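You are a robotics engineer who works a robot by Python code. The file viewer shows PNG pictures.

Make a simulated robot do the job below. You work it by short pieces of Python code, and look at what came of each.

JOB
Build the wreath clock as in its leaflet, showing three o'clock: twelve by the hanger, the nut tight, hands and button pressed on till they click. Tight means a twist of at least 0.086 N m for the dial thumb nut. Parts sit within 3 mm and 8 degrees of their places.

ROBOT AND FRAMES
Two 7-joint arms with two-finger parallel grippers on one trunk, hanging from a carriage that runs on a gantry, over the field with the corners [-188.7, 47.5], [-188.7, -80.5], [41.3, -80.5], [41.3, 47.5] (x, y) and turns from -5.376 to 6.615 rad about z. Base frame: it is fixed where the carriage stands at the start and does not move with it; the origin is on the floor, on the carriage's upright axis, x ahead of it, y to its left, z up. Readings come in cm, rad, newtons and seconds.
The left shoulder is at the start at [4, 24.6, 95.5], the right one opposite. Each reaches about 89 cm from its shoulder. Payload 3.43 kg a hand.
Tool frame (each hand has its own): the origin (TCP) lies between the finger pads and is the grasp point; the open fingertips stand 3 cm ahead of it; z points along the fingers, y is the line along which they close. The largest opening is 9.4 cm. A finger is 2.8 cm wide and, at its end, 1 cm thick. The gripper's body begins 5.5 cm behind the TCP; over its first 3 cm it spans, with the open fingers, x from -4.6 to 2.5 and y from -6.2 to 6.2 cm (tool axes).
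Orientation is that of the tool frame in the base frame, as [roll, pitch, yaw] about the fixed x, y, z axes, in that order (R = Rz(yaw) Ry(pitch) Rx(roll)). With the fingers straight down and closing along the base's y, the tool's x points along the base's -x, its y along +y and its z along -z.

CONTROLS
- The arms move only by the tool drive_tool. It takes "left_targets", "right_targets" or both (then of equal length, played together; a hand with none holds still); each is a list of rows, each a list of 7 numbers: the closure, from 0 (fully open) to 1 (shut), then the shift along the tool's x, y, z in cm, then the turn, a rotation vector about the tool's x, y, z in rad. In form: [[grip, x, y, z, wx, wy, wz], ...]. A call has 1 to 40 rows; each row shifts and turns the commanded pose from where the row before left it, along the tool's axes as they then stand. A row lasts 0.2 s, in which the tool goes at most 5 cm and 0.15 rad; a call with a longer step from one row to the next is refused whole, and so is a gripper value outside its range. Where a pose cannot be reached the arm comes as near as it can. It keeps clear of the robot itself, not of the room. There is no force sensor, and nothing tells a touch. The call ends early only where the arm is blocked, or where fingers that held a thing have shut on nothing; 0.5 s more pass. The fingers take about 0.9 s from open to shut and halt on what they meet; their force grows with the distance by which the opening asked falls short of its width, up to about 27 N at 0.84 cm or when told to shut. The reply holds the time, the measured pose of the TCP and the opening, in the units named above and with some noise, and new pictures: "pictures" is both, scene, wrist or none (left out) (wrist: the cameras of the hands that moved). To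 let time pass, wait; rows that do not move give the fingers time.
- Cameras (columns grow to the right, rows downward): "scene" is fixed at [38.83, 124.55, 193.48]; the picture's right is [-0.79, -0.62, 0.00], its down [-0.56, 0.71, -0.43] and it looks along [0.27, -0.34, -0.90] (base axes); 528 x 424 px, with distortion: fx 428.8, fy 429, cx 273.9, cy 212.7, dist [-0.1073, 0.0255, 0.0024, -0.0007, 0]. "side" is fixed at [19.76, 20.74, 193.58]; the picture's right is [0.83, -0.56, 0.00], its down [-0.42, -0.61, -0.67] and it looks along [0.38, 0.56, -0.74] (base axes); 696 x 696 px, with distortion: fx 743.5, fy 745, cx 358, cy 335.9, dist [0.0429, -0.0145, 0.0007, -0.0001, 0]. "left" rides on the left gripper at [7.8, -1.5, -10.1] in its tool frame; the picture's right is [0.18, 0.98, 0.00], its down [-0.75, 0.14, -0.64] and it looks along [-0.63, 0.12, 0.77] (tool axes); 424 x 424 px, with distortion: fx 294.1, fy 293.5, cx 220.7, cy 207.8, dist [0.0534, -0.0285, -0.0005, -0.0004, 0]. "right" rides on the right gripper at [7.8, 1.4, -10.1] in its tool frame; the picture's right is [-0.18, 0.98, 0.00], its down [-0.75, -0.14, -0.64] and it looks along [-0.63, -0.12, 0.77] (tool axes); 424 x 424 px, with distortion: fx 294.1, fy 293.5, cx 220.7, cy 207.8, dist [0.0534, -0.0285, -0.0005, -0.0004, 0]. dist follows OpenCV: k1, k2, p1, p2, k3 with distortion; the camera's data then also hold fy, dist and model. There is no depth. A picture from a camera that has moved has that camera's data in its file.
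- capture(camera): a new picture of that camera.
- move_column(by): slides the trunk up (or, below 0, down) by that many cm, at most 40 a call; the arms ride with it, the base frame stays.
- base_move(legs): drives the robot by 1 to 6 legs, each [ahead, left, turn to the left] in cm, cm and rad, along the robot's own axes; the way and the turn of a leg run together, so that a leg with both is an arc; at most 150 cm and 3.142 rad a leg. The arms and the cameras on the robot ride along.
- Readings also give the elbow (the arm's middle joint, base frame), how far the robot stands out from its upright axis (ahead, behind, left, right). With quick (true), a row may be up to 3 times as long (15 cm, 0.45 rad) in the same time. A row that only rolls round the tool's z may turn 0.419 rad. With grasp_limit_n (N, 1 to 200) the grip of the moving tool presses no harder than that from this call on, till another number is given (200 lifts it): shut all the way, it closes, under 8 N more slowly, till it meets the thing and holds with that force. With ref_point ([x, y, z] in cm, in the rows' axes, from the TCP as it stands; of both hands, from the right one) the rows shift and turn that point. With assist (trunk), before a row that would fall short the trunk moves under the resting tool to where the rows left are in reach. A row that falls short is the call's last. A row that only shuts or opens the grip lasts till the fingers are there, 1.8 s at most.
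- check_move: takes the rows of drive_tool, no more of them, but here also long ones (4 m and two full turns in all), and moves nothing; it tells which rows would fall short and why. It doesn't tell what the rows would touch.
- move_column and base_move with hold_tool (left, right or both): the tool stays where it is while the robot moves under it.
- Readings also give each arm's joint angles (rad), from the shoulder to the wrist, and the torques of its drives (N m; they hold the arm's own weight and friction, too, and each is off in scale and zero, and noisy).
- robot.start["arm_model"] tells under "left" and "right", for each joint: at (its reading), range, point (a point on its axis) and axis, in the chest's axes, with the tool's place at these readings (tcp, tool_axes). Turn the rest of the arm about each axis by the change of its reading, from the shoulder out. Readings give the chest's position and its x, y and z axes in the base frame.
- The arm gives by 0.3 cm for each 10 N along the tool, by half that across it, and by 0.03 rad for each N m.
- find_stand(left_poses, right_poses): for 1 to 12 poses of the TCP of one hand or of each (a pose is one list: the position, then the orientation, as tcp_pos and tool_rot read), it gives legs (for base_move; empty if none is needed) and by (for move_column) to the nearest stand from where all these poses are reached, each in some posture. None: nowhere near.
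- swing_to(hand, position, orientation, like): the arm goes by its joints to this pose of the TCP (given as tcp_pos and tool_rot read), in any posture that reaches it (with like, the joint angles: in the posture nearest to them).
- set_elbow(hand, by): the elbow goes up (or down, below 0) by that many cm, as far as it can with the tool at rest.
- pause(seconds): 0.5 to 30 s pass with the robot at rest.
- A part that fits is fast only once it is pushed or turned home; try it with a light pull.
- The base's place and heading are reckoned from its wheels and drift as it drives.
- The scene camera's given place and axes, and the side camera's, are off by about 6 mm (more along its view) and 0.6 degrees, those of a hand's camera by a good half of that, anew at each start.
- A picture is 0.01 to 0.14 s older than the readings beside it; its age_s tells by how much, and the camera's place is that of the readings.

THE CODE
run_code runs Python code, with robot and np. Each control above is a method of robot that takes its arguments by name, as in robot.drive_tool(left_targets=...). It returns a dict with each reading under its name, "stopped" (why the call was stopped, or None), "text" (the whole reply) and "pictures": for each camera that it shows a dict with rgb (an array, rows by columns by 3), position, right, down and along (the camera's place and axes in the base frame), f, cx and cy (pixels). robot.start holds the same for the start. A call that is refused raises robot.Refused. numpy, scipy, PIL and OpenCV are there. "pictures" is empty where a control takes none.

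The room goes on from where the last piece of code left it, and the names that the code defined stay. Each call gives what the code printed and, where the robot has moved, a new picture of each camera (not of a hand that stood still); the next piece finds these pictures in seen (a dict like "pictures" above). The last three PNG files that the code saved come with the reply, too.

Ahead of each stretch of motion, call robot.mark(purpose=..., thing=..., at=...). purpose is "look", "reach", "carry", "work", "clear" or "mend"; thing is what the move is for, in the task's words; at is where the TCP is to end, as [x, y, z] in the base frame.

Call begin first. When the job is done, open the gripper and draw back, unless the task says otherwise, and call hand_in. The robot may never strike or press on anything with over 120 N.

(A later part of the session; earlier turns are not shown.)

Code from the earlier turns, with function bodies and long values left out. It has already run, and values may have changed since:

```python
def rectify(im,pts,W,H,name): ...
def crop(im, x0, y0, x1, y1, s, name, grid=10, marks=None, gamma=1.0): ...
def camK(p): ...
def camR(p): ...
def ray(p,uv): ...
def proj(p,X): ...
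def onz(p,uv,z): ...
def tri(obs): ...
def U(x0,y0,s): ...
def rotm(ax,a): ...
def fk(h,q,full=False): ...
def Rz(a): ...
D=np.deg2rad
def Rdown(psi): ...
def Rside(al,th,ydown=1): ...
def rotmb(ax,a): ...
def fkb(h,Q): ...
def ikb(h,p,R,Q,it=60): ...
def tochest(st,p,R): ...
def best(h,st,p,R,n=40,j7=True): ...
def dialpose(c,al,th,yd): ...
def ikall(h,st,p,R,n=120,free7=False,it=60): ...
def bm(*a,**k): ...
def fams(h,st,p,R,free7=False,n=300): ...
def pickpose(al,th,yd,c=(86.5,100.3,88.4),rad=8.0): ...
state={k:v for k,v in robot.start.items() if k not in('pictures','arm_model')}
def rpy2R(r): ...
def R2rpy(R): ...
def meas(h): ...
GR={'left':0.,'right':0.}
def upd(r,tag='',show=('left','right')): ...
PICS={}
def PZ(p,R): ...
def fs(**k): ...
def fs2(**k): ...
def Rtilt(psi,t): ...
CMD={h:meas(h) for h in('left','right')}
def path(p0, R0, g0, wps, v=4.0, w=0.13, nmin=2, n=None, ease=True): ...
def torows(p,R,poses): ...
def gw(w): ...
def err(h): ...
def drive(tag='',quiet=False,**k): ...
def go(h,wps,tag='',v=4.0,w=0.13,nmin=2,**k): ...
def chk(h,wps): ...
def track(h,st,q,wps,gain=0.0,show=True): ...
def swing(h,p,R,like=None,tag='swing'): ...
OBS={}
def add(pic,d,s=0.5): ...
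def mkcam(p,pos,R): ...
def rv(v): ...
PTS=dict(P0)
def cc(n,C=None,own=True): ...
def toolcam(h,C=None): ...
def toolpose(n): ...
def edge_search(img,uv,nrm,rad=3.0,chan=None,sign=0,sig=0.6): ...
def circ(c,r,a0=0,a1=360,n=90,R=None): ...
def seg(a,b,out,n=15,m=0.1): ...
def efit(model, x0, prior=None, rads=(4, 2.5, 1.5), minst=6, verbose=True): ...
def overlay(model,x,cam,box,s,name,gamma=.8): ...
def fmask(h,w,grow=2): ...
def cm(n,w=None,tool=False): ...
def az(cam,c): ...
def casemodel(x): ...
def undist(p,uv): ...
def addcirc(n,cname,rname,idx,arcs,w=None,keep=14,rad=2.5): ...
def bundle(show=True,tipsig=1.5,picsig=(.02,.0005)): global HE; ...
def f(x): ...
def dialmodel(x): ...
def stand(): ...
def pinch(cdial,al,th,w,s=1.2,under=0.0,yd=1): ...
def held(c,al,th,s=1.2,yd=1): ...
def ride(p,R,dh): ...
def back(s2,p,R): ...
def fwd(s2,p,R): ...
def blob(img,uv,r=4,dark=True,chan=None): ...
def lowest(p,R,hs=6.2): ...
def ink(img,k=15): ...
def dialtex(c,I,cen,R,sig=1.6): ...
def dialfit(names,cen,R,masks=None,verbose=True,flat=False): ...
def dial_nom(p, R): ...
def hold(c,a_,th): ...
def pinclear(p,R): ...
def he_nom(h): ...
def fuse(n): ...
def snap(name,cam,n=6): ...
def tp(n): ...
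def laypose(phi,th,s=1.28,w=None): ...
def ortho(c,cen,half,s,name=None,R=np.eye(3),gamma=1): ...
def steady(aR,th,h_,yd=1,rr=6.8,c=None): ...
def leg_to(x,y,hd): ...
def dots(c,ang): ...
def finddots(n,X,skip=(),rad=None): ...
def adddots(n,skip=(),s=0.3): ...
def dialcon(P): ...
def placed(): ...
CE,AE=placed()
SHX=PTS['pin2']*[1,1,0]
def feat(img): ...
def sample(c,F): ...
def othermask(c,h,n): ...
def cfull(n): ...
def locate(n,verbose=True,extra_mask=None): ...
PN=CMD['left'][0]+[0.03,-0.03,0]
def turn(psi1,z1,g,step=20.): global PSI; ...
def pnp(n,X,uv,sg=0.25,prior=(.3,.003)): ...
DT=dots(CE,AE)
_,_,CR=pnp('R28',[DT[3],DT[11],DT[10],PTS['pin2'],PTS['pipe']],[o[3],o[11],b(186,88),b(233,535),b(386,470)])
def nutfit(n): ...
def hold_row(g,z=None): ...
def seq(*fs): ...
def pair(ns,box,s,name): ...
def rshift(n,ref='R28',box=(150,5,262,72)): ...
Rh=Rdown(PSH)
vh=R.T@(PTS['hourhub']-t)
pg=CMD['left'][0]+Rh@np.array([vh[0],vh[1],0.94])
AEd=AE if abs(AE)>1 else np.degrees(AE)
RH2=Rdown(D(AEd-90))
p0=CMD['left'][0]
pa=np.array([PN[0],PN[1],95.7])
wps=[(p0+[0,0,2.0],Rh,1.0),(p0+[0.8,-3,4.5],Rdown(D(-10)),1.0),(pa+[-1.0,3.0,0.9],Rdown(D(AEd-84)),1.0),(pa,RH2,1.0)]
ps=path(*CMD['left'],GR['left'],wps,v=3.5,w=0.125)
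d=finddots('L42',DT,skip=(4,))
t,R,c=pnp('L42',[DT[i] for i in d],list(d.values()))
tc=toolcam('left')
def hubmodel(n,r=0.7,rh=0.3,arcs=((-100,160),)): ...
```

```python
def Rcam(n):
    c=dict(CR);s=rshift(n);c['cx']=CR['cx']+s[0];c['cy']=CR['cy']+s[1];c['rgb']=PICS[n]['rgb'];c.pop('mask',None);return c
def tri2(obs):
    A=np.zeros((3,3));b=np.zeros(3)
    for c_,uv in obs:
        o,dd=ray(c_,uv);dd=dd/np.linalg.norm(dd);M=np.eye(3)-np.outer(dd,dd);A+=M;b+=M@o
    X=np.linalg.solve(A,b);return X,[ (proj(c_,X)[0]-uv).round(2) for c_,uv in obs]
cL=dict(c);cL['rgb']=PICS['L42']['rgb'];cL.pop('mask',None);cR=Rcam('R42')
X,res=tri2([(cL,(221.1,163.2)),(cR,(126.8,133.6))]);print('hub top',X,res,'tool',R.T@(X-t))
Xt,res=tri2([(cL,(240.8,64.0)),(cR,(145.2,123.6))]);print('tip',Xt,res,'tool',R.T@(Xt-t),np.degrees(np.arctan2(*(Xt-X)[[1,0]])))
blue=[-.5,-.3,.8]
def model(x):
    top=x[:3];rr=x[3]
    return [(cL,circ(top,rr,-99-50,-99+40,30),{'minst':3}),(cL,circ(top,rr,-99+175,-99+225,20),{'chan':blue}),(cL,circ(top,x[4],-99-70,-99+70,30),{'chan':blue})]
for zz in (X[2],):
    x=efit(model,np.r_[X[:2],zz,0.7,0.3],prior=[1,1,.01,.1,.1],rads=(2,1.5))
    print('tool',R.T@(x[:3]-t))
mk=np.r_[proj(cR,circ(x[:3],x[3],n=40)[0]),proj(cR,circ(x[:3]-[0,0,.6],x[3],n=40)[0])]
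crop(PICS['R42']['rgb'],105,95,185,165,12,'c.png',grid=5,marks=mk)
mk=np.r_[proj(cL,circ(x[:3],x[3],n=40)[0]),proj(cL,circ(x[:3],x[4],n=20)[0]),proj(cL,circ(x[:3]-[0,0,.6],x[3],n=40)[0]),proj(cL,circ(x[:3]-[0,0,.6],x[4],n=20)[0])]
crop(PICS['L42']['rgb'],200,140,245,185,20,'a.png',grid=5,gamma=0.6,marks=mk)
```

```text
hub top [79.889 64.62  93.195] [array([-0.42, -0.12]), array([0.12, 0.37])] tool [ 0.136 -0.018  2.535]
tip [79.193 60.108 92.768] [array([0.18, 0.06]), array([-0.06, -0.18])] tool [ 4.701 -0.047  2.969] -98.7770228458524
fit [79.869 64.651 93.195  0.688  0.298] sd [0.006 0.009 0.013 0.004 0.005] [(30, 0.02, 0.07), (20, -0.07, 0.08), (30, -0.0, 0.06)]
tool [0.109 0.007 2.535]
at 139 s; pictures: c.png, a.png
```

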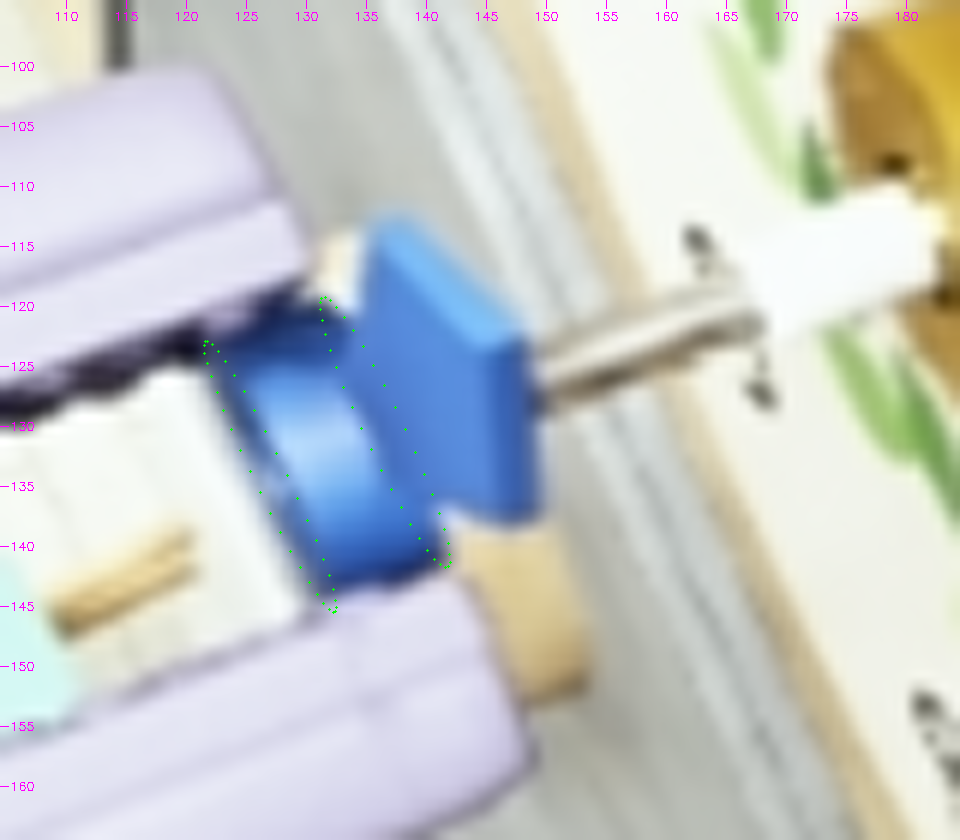

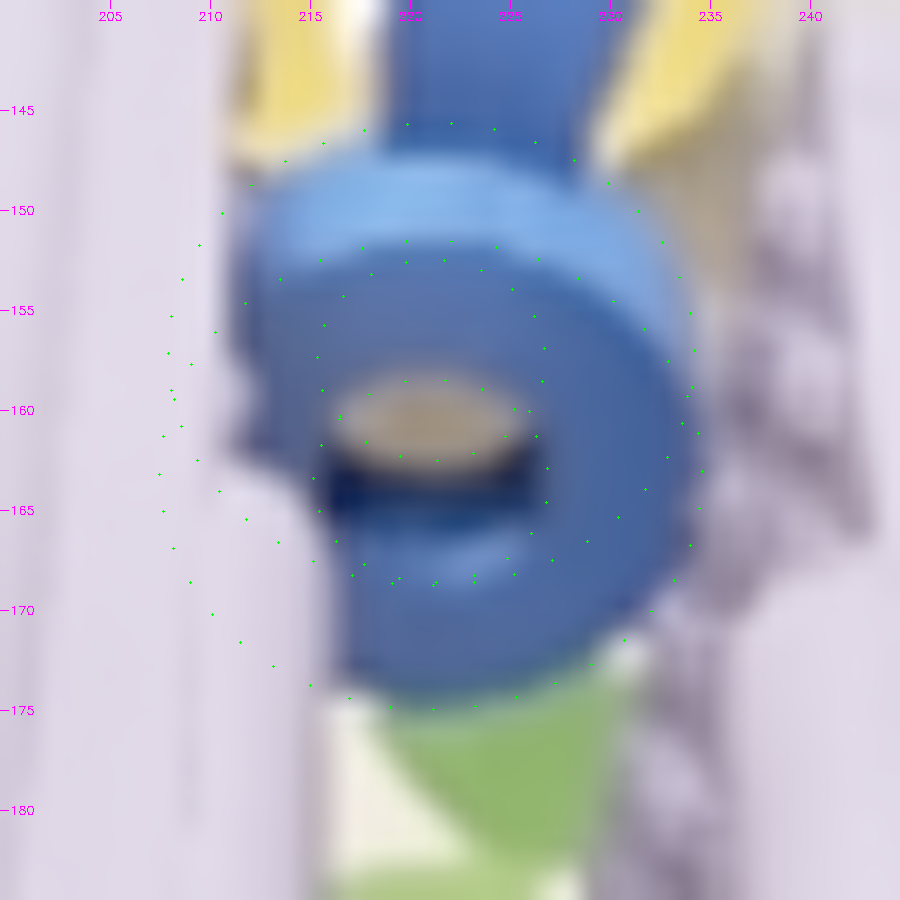

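```python
HUBT=R.T@(x[:3]-t)
pb=CMD['left'][0]+[0.005,0.135,0]
robot.mark(purpose='carry',thing='hour hand',at=[float(v) for v in pb+[0,0,-1.7]])
go('left',[(pb+[0,0,-0.45],RH2,1.0),(pb+[0,0,-1.7],RH2,1.0)],'lower hour',v=0.45)
def look(n,HT,box=(120,85,200,155)):
    snap('L%d'%n,'left',6);snap('R%d'%n,'right',6)
    d=finddots('L%d'%n,DT,skip=(4,)); t,R,c=pnp('L%d'%n,[DT[i] for i in d],list(d.values()))
    print('dots',list(d),'hub top',t+R@HT,'off axis',(t+R@HT-SHX)[:2],'rshift',rshift('R%d'%n))
    crop(PICS['L%d'%n]['rgb'],195,135,250,190,16,'a.png',grid=5,gamma=0.7)
    crop(PICS['R%d'%n]['rgb'],*box,12,'c.png',grid=5)
    return t,R,c
t,R,c=look(43,HUBT)
```

```text
lower hour t 140.5 stopped: None
   left [79.88, 64.98, 94.01] [-3.14, 0.002, -1.735] w 1.28 q [-0.787, 2.423, 0.485, 1.581, -1.059, 0.552, -2.227] tau [18.72, 8.07, 8.11, -4.0, -0.27, -0.13, -0.18]
   err left [-0.005  0.022  0.01 ] [ 0.002 -0.002 -0.001]
L43 pnp [-0.017 -0.095  0.039 -0.003  0.001  0.003] res [-0.1 -0.   0.   0.1  0.   0.  -0.1 -0.   0.2 -0.   0.1  0.  -0.  -0. ] tool [79.881 64.906 94.031] z [ 0.001 -0.002 -1.   ] psi -99.21
dots [1, 5, 6, 7, 10, 11, 12] hub top [79.858 64.795 91.496] off axis [-0.019  0.01 ] rshift [-0.136  0.105]
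at 140 s; pictures: scene, left, side, a.png, c.png
```

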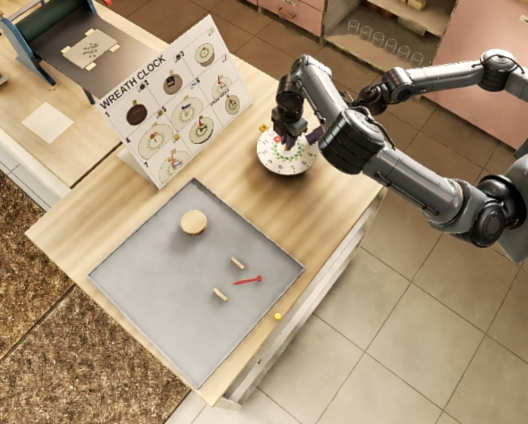

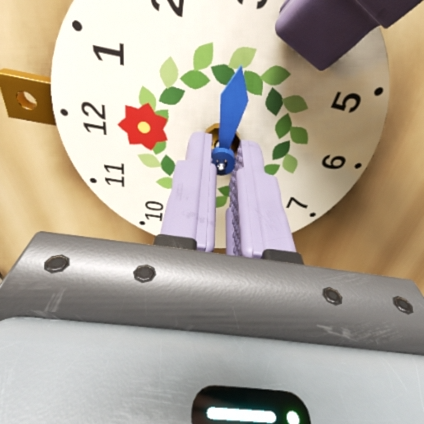

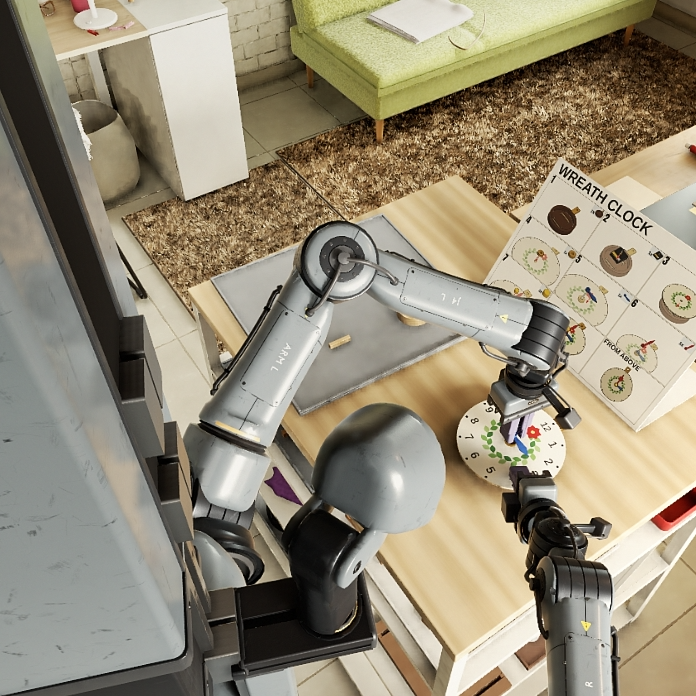

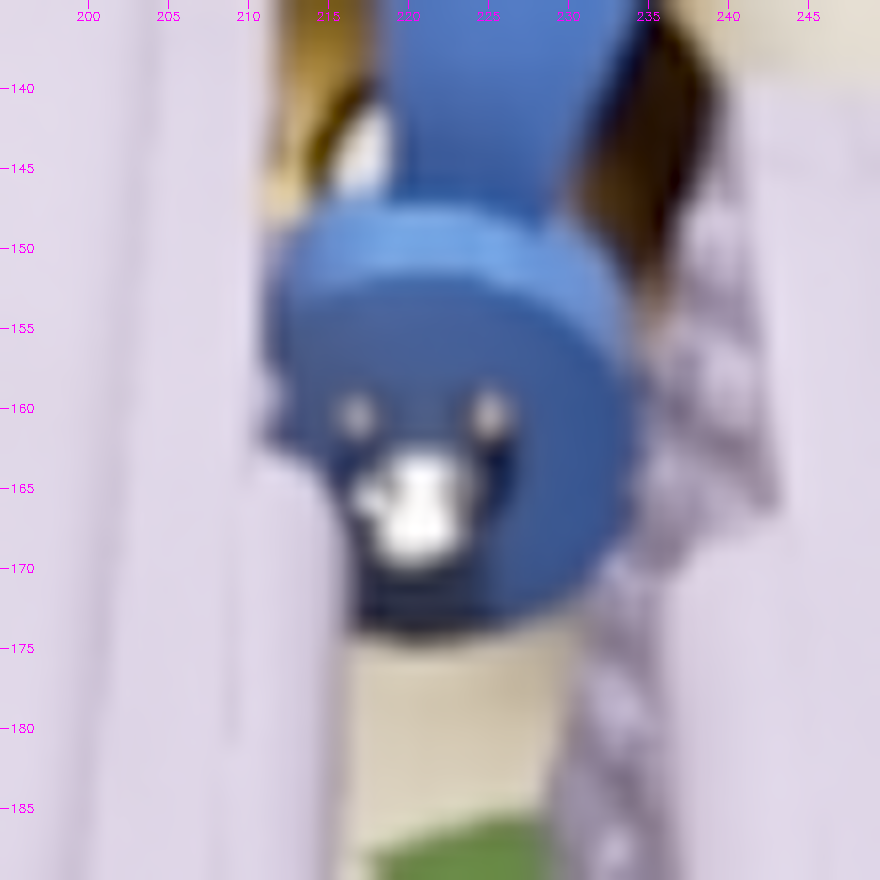

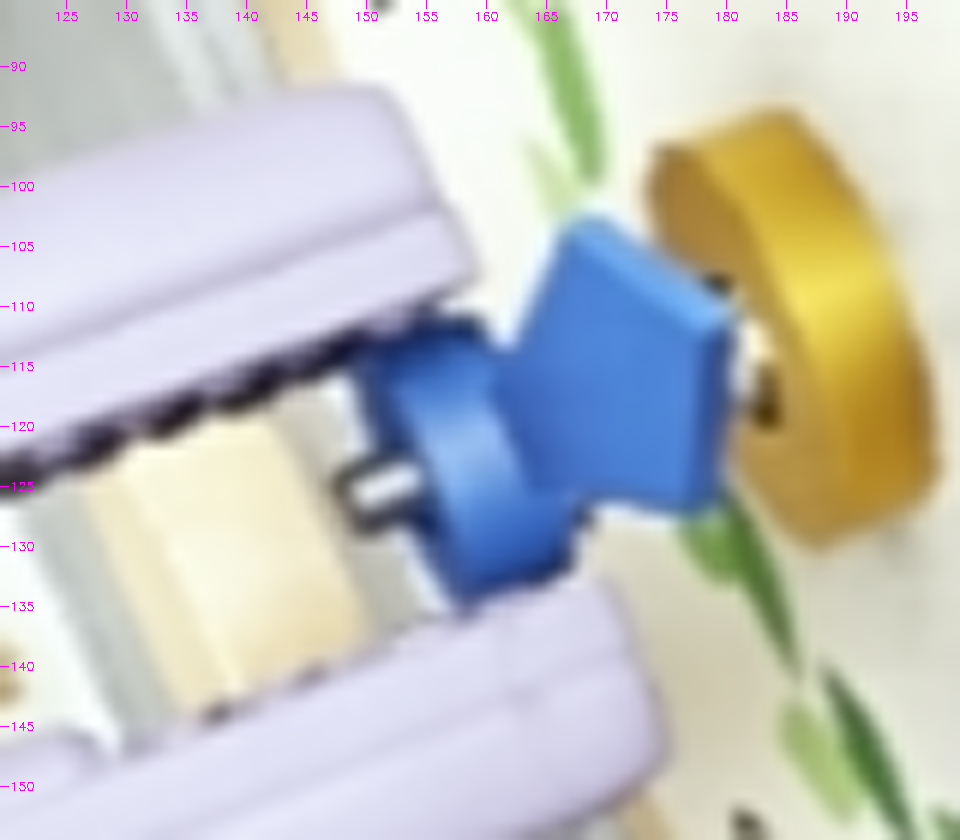

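```python
pc=CMD['left'][0]+[0.015,-0.008,0]
robot.mark(purpose='work',thing='hour hand',at=[float(v) for v in pc+[0,0,-1.2]])
go('left',[(pc+[0,0,-1.2],RH2,1.0)],'press hour',v=0.25)
t,R,c=look(44,HUBT,box=(135,80,215,150))
print(CMD['left'][0])
```

```text
press hour t 141.9 stopped: None
   left [80.0, 64.97, 92.98] [-3.14, 0.002, -1.736] w 1.28 q [-0.806, 2.419, 0.483, 1.585, -1.042, 0.536, -2.218] tau [18.06, 6.33, 6.22, -3.31, -0.32, -0.72, -0.17]
   err left [0.1  0.02 0.18] [ 0.002 -0.002 -0.002]
L44 pnp [-0.104 -0.059  0.018 -0.004  0.002  0.005] res [-0.1  0.   0.   0.1  0.   0.   0.  -0.   0.  -0.1  0.1 -0.  -0.1 -0. ] tool [79.894 64.88  92.989] z [ 0.001 -0.002 -1.   ] psi -99.23
dots [1, 5, 6, 7, 10, 11, 12] hub top [79.872 64.768 90.454] off axis [-0.005 -0.018] rshift [-0.08  0.1 ]
[79.9  64.95 92.8 ]
at 142 s; pictures: scene, left, side, a.png, c.png
```

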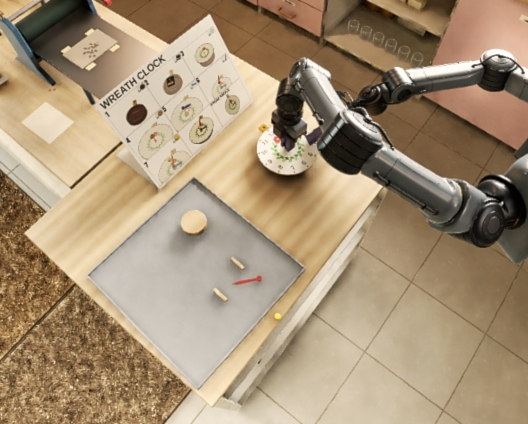

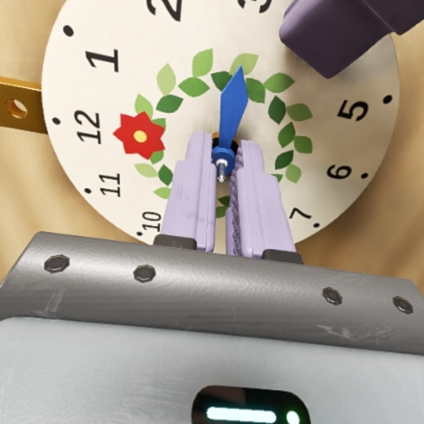

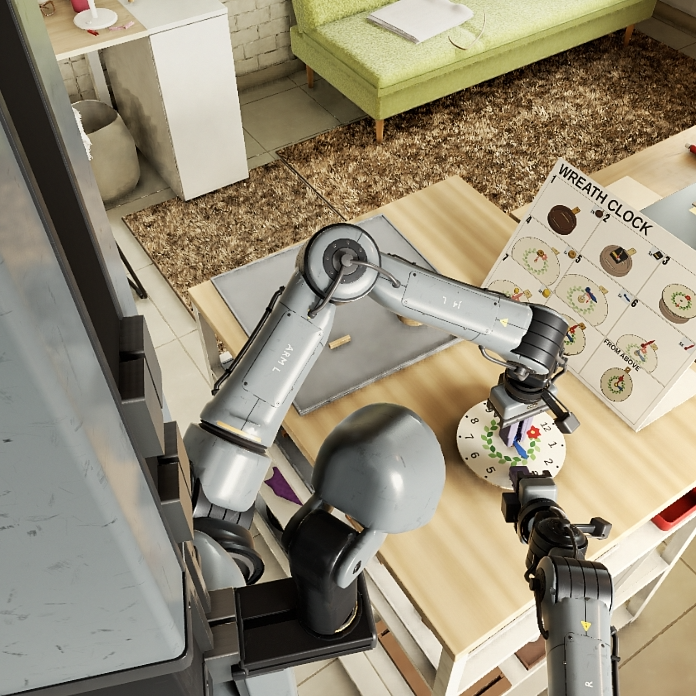

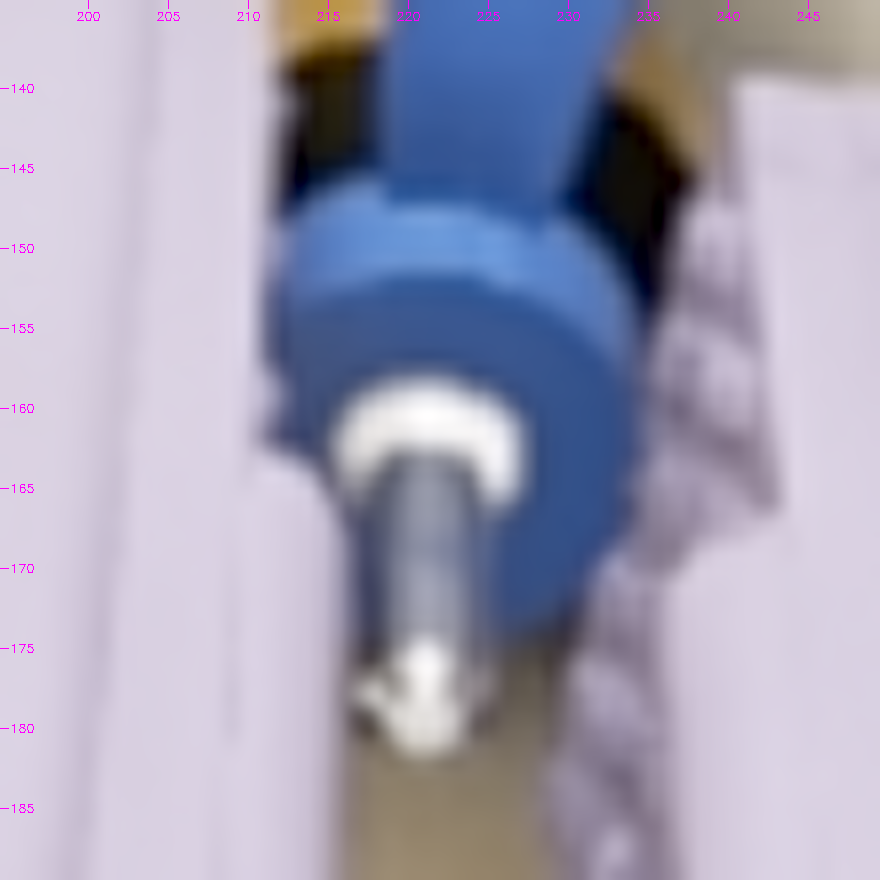

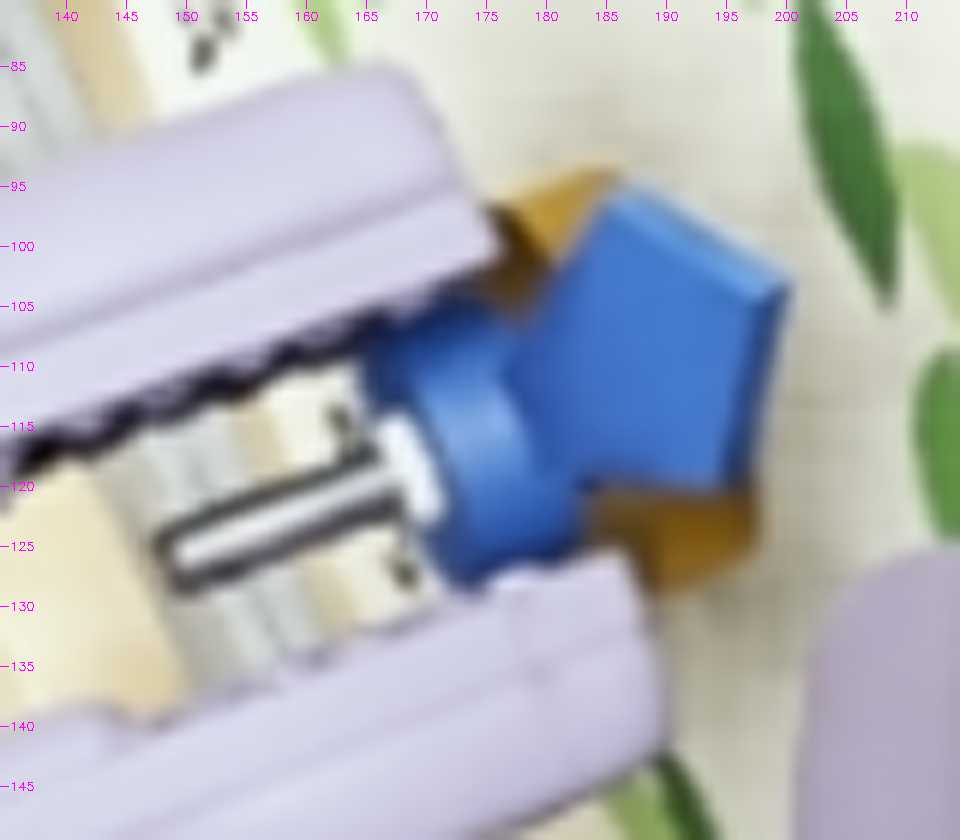

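```python
pd_=CMD['left'][0]+[-0.03,0,-0.42]
robot.mark(purpose='work',thing='hour hand',at=[float(v) for v in pd_])
go('left',[(pd_,RH2,1.0)],'press hour home',v=0.2)
t,R,c=look(45,HUBT,box=(135,80,215,150))
print(CMD['left'][0])
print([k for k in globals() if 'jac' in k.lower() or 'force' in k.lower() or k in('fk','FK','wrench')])
```

```text
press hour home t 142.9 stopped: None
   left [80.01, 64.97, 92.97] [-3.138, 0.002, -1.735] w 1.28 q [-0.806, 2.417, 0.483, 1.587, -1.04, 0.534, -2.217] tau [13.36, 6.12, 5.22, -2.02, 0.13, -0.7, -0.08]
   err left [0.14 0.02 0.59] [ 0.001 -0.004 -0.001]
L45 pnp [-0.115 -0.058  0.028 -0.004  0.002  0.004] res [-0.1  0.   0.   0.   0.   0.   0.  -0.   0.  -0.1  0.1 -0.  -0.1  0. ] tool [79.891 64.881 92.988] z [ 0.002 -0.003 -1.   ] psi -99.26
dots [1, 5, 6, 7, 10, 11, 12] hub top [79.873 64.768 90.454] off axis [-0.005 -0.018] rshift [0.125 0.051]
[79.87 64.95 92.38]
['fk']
at 143 s; pictures: scene, side, a.png, c.png
```

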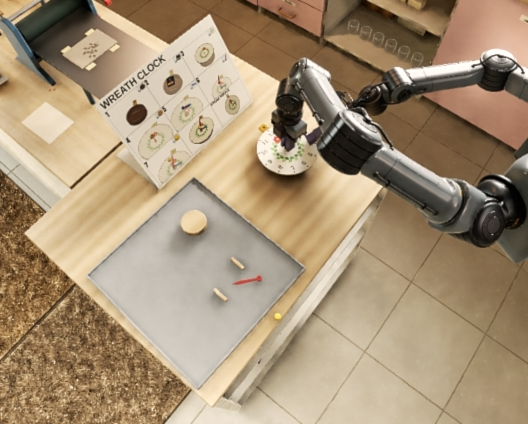

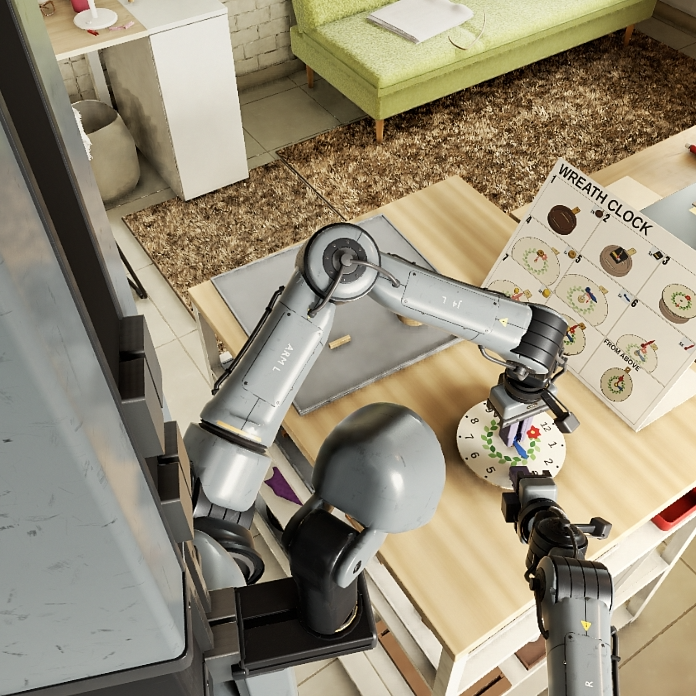

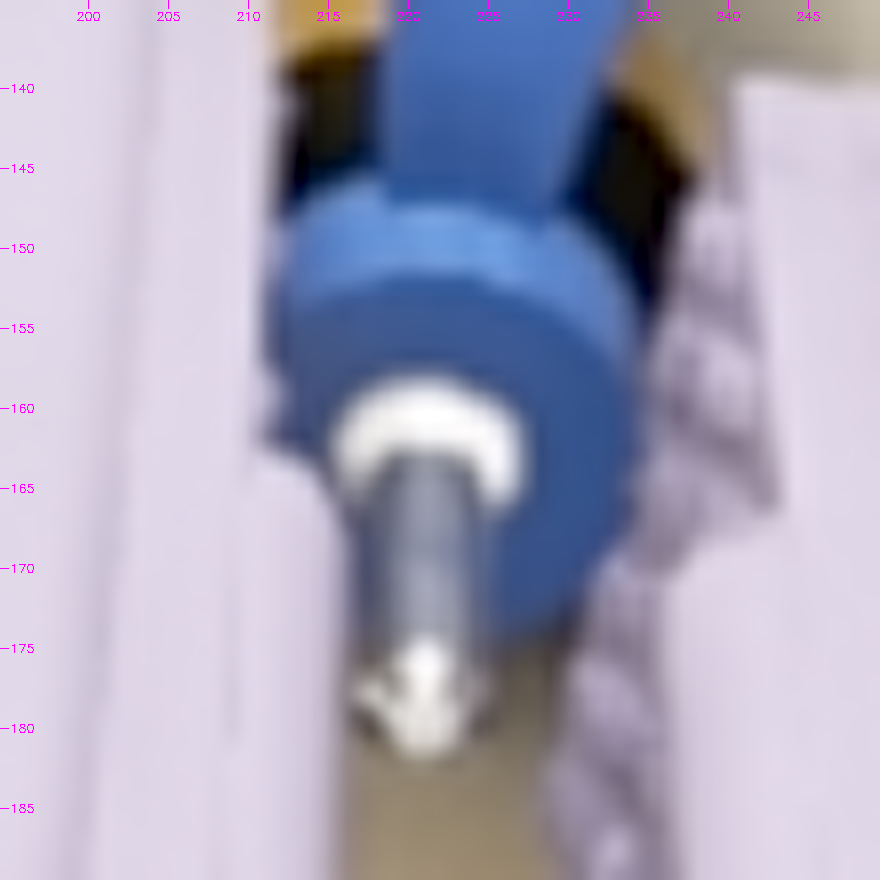

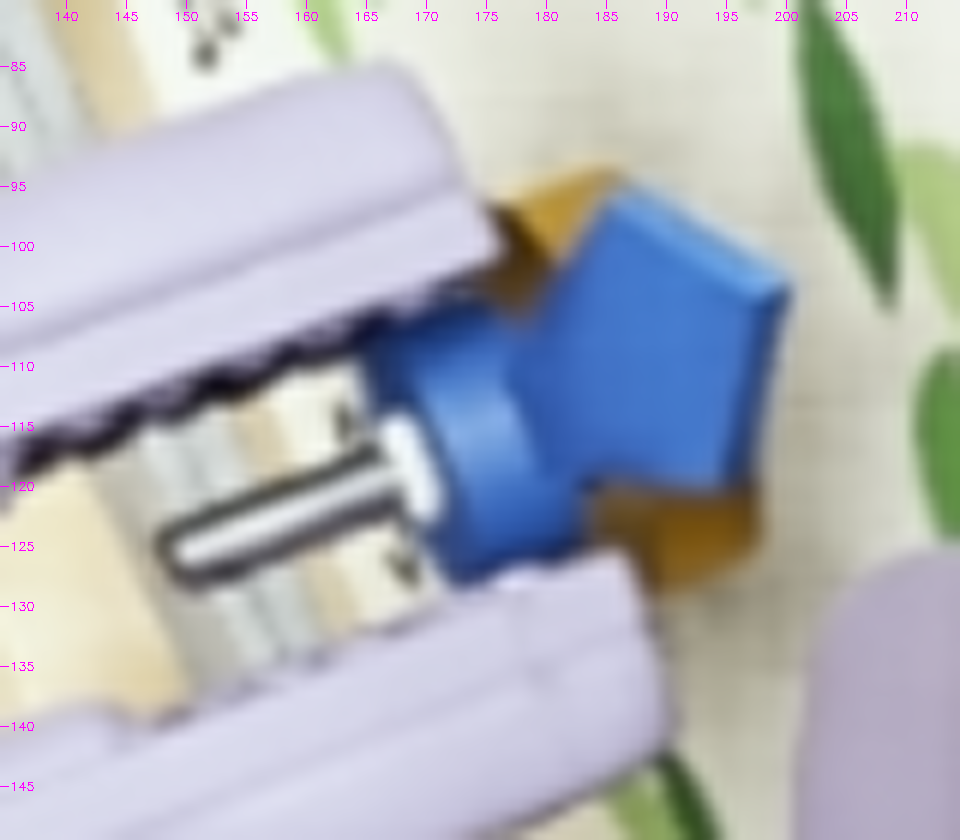

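```python
def force(s1,s0,h='left'):
    p,Rt,pts,axs=fk(h,s1[h+'_joint angles'],True);C=np.array(s1['chest axes']).reshape(3,3).T
    J=np.array([C@np.cross(a,p+Rt@[0,0,2.8]-o) for a,o in zip(axs,pts)])/100
    dt=np.array(s1[h+'_joint torques'])-np.array(s0[h+'_joint torques']);W=1/np.array([.6,.6,.4,.4,.2,.2,.1])
    F=np.linalg.lstsq(J*W[:,None],dt*W,rcond=None)[0];return F
print(state['chest axes'])
for n in('L44','L45'): print(n,force(PICS[n]['state'],PICS['L43']['state']))
```

```text
[[0.9258, -0.3781, 0.0006], [0.3781, 0.9258, 0.0004], [-0.0007, -0.0002, 1.0]]
L44 [ 1.464  1.717 -4.025]
L45 [  2.417  -0.188 -13.277]
at 143 s; pictures: none, as the robot has not moved
```

```python
pe=np.array([79.885,64.95,93.22])
robot.mark(purpose='work',thing='hour hand',at=[float(v) for v in pe])
go('left',[(pe,RH2,1.0)],'pull hour',v=0.35)
t,R,c=look(46,HUBT,box=(135,80,215,150))
print(force(PICS['L46']['state'],PICS['L43']['state']))
```

```text
pull hour t 144.0 stopped: None
   left [79.99, 64.96, 93.03] [-3.138, 0.002, -1.735] w 1.28 q [-0.803, 2.421, 0.48, 1.585, -1.04, 0.538, -2.217] tau [21.31, 7.66, 9.06, -4.05, -0.54, -0.23, -0.02]
   err left [ 0.105  0.01  -0.19 ] [ 0.001 -0.004 -0.001]
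L46 pnp [-0.111 -0.048 -0.029 -0.006  0.006  0.003] res [-0.1  0.   0.   0.  -0.   0.1  0.  -0.   0.1 -0.1  0.1 -0.1 -0.1 -0. ] tool [79.899 64.888 92.99 ] z [-0.002 -0.005 -1.   ] psi -99.27
dots [1, 5, 6, 7, 10, 11, 12] hub top [79.869 64.769 90.455] off axis [-0.009 -0.016] rshift [-0.63   0.313]
[-0.938  0.669  4.893]
at 144 s; pictures: scene, side, a.png, c.png
```

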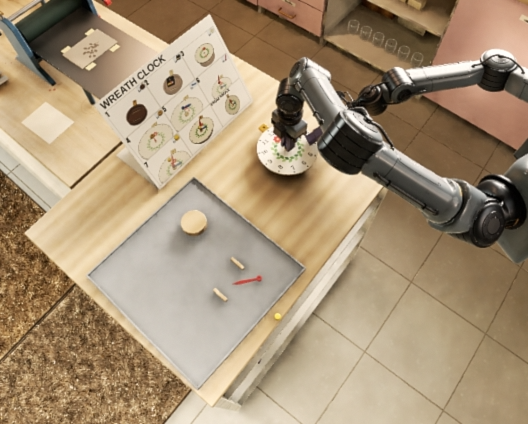

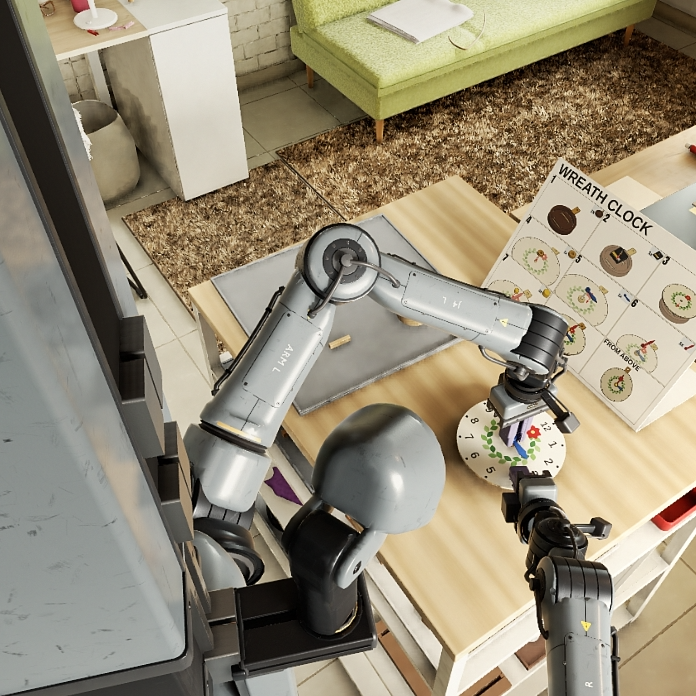

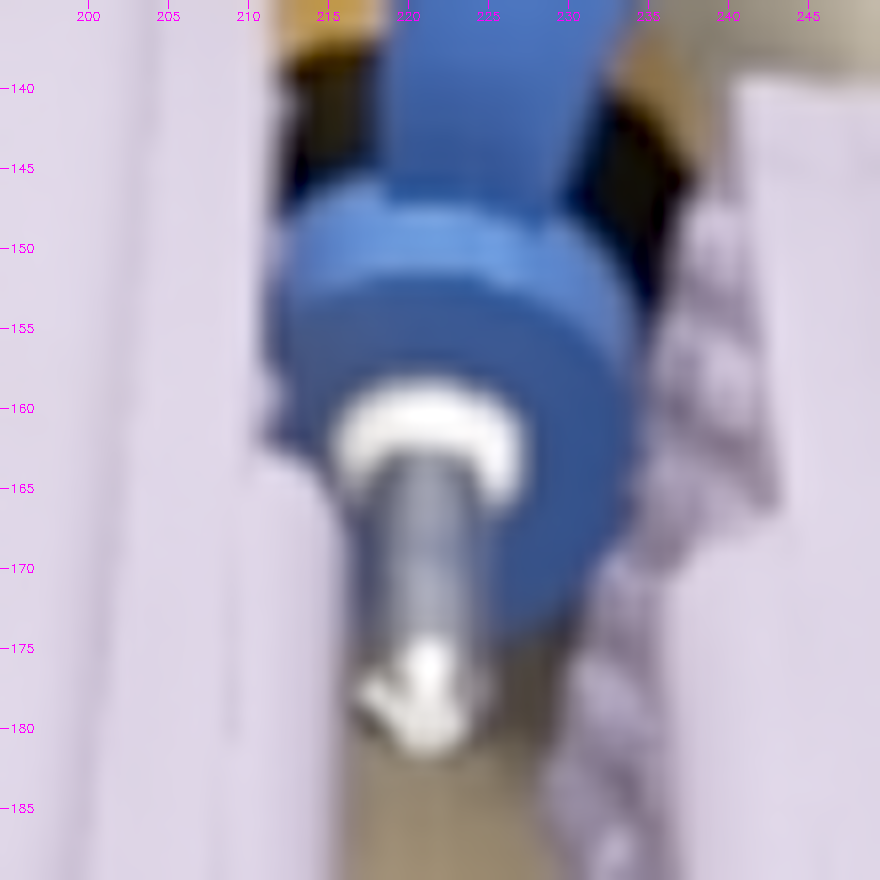

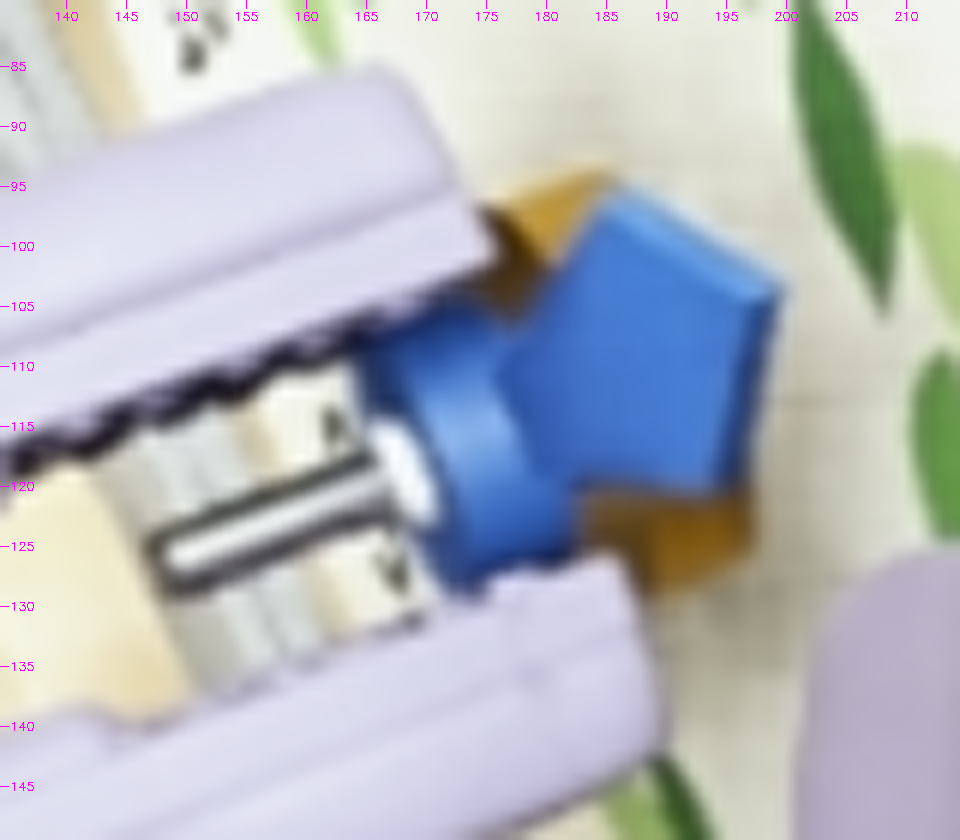

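```python
pn=np.array([79.93,64.96,92.98])
robot.mark(purpose='clear',thing='hour hand',at=[float(v) for v in pn+[0,0,3]])
drive('release hour',left=[(pn,RH2,1.0),(pn,RH2,gw(2.6))])
MH=np.array([62.134,100.43,87.16]);MT=np.array([66.78,105.98,86.65]);PSM=np.arctan2(*(MT-MH)[[1,0]]);Rm=Rdown(PSM)
pm=MH+[0,0,3.6]
robot.mark(purpose='reach',thing='minute hand',at=[float(v) for v in MH+[0,0,2.55]])
g=gw(2.6)
wps=[(pn+[0,0,2.8],RH2,g),(pn+[-1.2,2.5,4.6],Rdown(D(AEd-90+10)),g),(pm+[0.6,-1.2,3.0],Rdown(PSM-D(6)),g),(pm,Rm,g)]
ps=path(*CMD['left'],GR['left'],wps,v=2.6,w=0.13)
print(len(ps)); txt=robot.check_move(left_targets=torows(*CMD['left'],ps))['text'];print(txt)
for q in ps[:6]+ps[-5:]: print(q[0].round(2),np.degrees(np.arctan2(q[1][1,0],q[1][0,0])).round(1))
if 'every row' in txt and state['left_width']>2.2:
    drive('to minute',left=ps)
    snap('L47','left',6);snap('R47','right',6)
    crop(PICS['L47']['rgb'],160,10,300,200,5,'b.png',grid=10)
    crop(PICS['R47']['rgb'],135,80,215,150,12,'c.png',grid=5)
    print(rshift('R47'))
```

```text
release hour t 144.9 stopped: None
   left [80.06, 65.05, 93.08] [3.137, 0.002, -1.734] w 2.61 q [-0.806, 2.426, 0.48, 1.576, -1.042, 0.55, -2.222] tau [18.5, 7.49, 8.15, -4.09, -0.4, -0.13, -0.17]
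   err left [0.13 0.09 0.1 ] [0.003 0.004 0.   ]
22
every row is in reach
[79.93 64.96 93.81] -99.4
[79.93 64.96 95.79] -99.3
[79.   66.91 97.48] -91.3
[77.99 68.98 97.58] -83.3
[76.97 71.03 97.55] -75.2
[75.93 73.12 97.51] -67.2
[63.99 96.73 94.7 ] 29.4
[63.27 98.16 94.2 ] 37.4
[62.63 99.43 93.58] 44.9
[ 62.25 100.19  91.51] 48.8
[ 62.13 100.43  90.76] 50.1
to minute t 149.7 stopped: None
   left [62.16, 100.52, 90.81] [3.141, 0.004, 0.87] w 2.61 q [0.522, 2.108, -0.939, 1.78, -1.136, 0.382, -0.391] tau [4.58, 17.63, 9.78, -2.31, -0.26, -0.39, -0.12]
   err left [0.026 0.09  0.05 ] [-0.003  0.002 -0.004]
[-0.308  0.38 ]
at 150 s; pictures: scene, left, side, b.png, c.png
```

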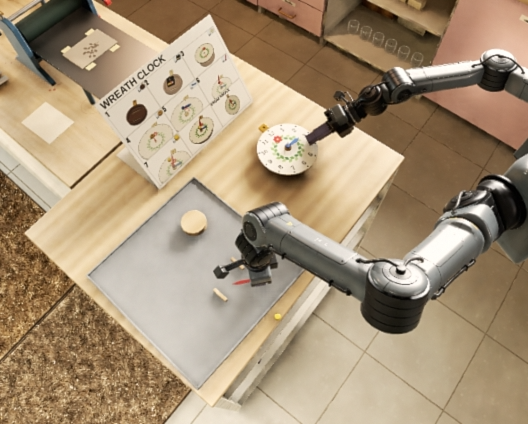

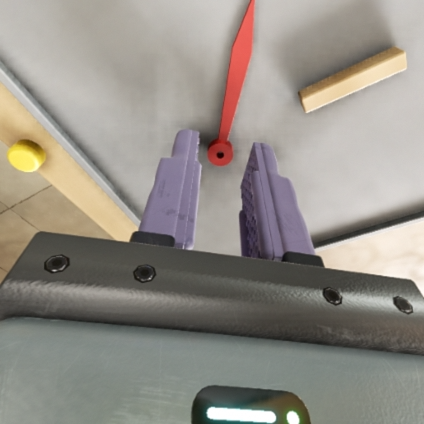

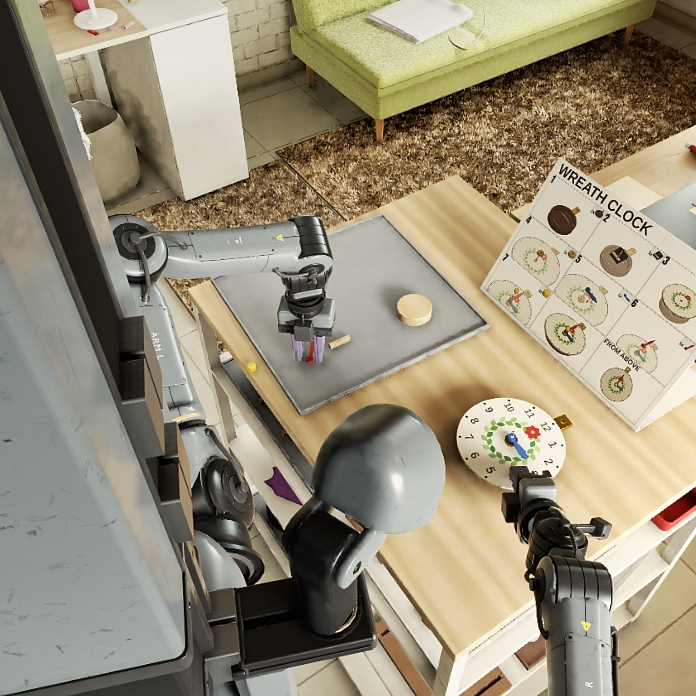

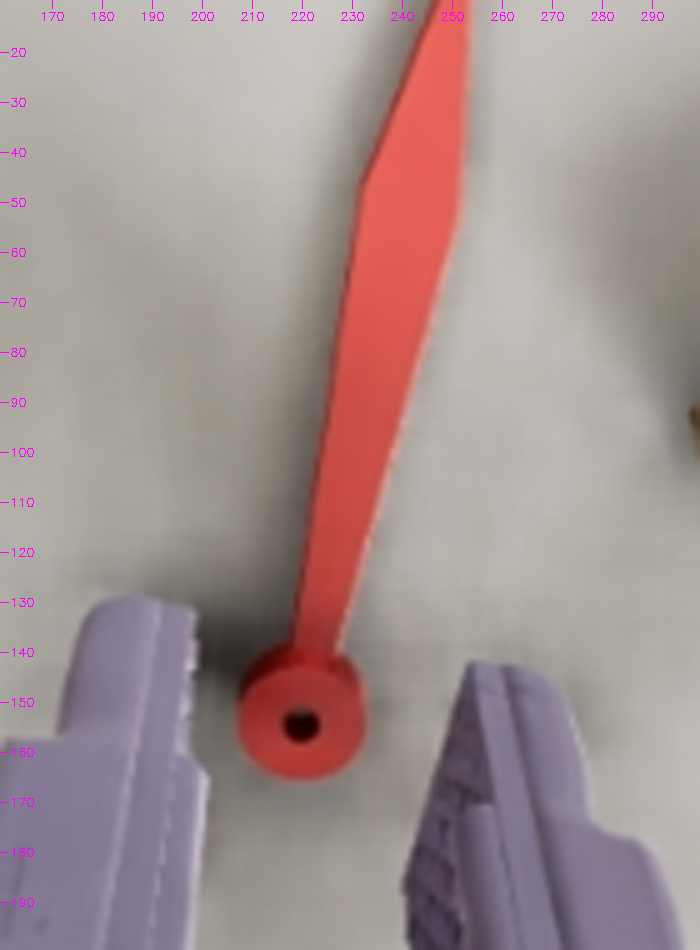

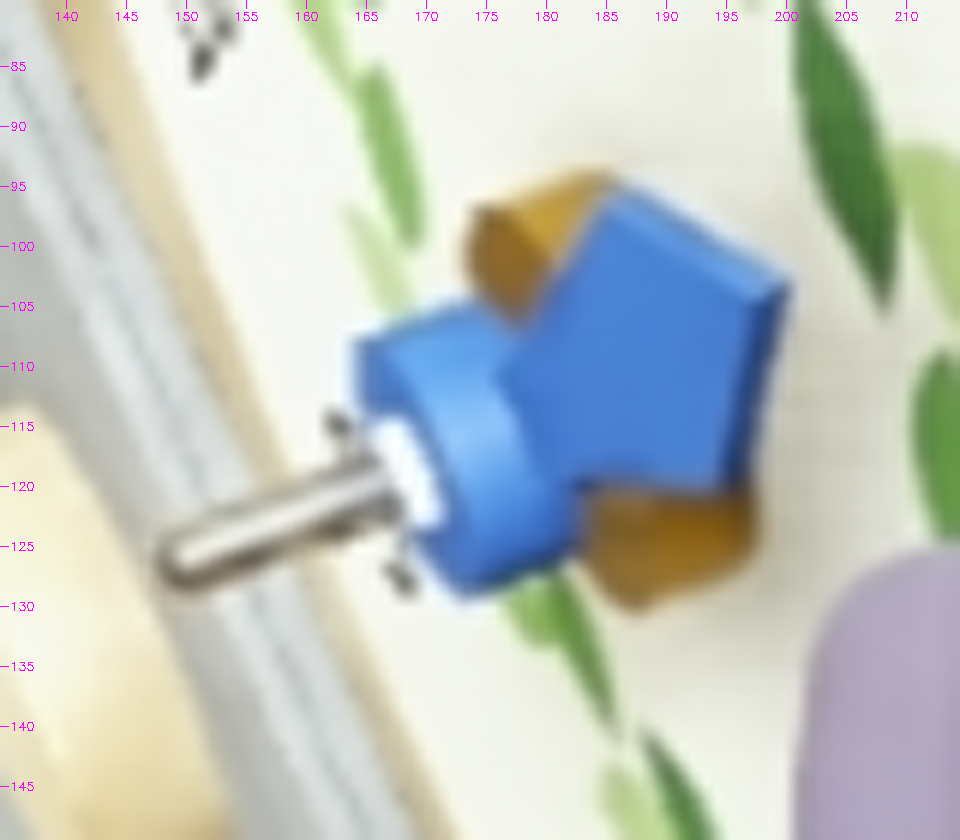

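```python
print({k:np.round(v,2) for k,v in PTS.items() if np.linalg.norm(np.array(v)[:2]-[60,103])<12})
for k in PTS:
    if np.linalg.norm(np.array(PTS[k])[:2]-[58,103])<7: print(k,[(a,OBS[(a,b)][0].round(1)) for a,b in OBS if b==k])
u=blob(PICS['L47']['rgb'],(219.7,154.4),5);print(u)
crop(PICS['L47']['rgb'],195,130,245,175,16,'a.png',grid=5)
crop(PICS['L47']['rgb'],0,130,55,180,16,'b.png',grid=5)
t,R=tp('L47');X=onz(cc('L47'),u,87.16);print(t,X,R.T@(X-t))
```

```text
{'nut': array([ 61.17, 113.79,  87.18]), 'hourhub': array([ 66.27, 110.02,  88.15]), 'minhub': array([ 62.13, 100.43,  87.16]), 'mintip': array([ 66.78, 105.98,  86.65]), 'button': array([ 52.43, 105.23,  86.84])}
minhub [('S0', array([258.7, 277.7])), ('D0', array([309.2, 357.9])), ('L1', array([322.9, 113.4])), ('L3', array([58.6, 40.8])), ('L20', array([216.5, 233.2])), ('R23', array([209.4, 215.4])), ('L39', array([352.9, 220.9]))]
button [('S0', array([277.2, 315.4])), ('D0', array([251. , 364.8])), ('L1', array([363.6,  76.1])), ('L20', array([130.2, 171.6]))]
[219.868 154.76 ]
[ 62.143 100.492  90.837] [ 62.086 100.462  87.16 ] [-0.045 -0.029  3.677]
at 150 s; pictures: a.png, b.png
```

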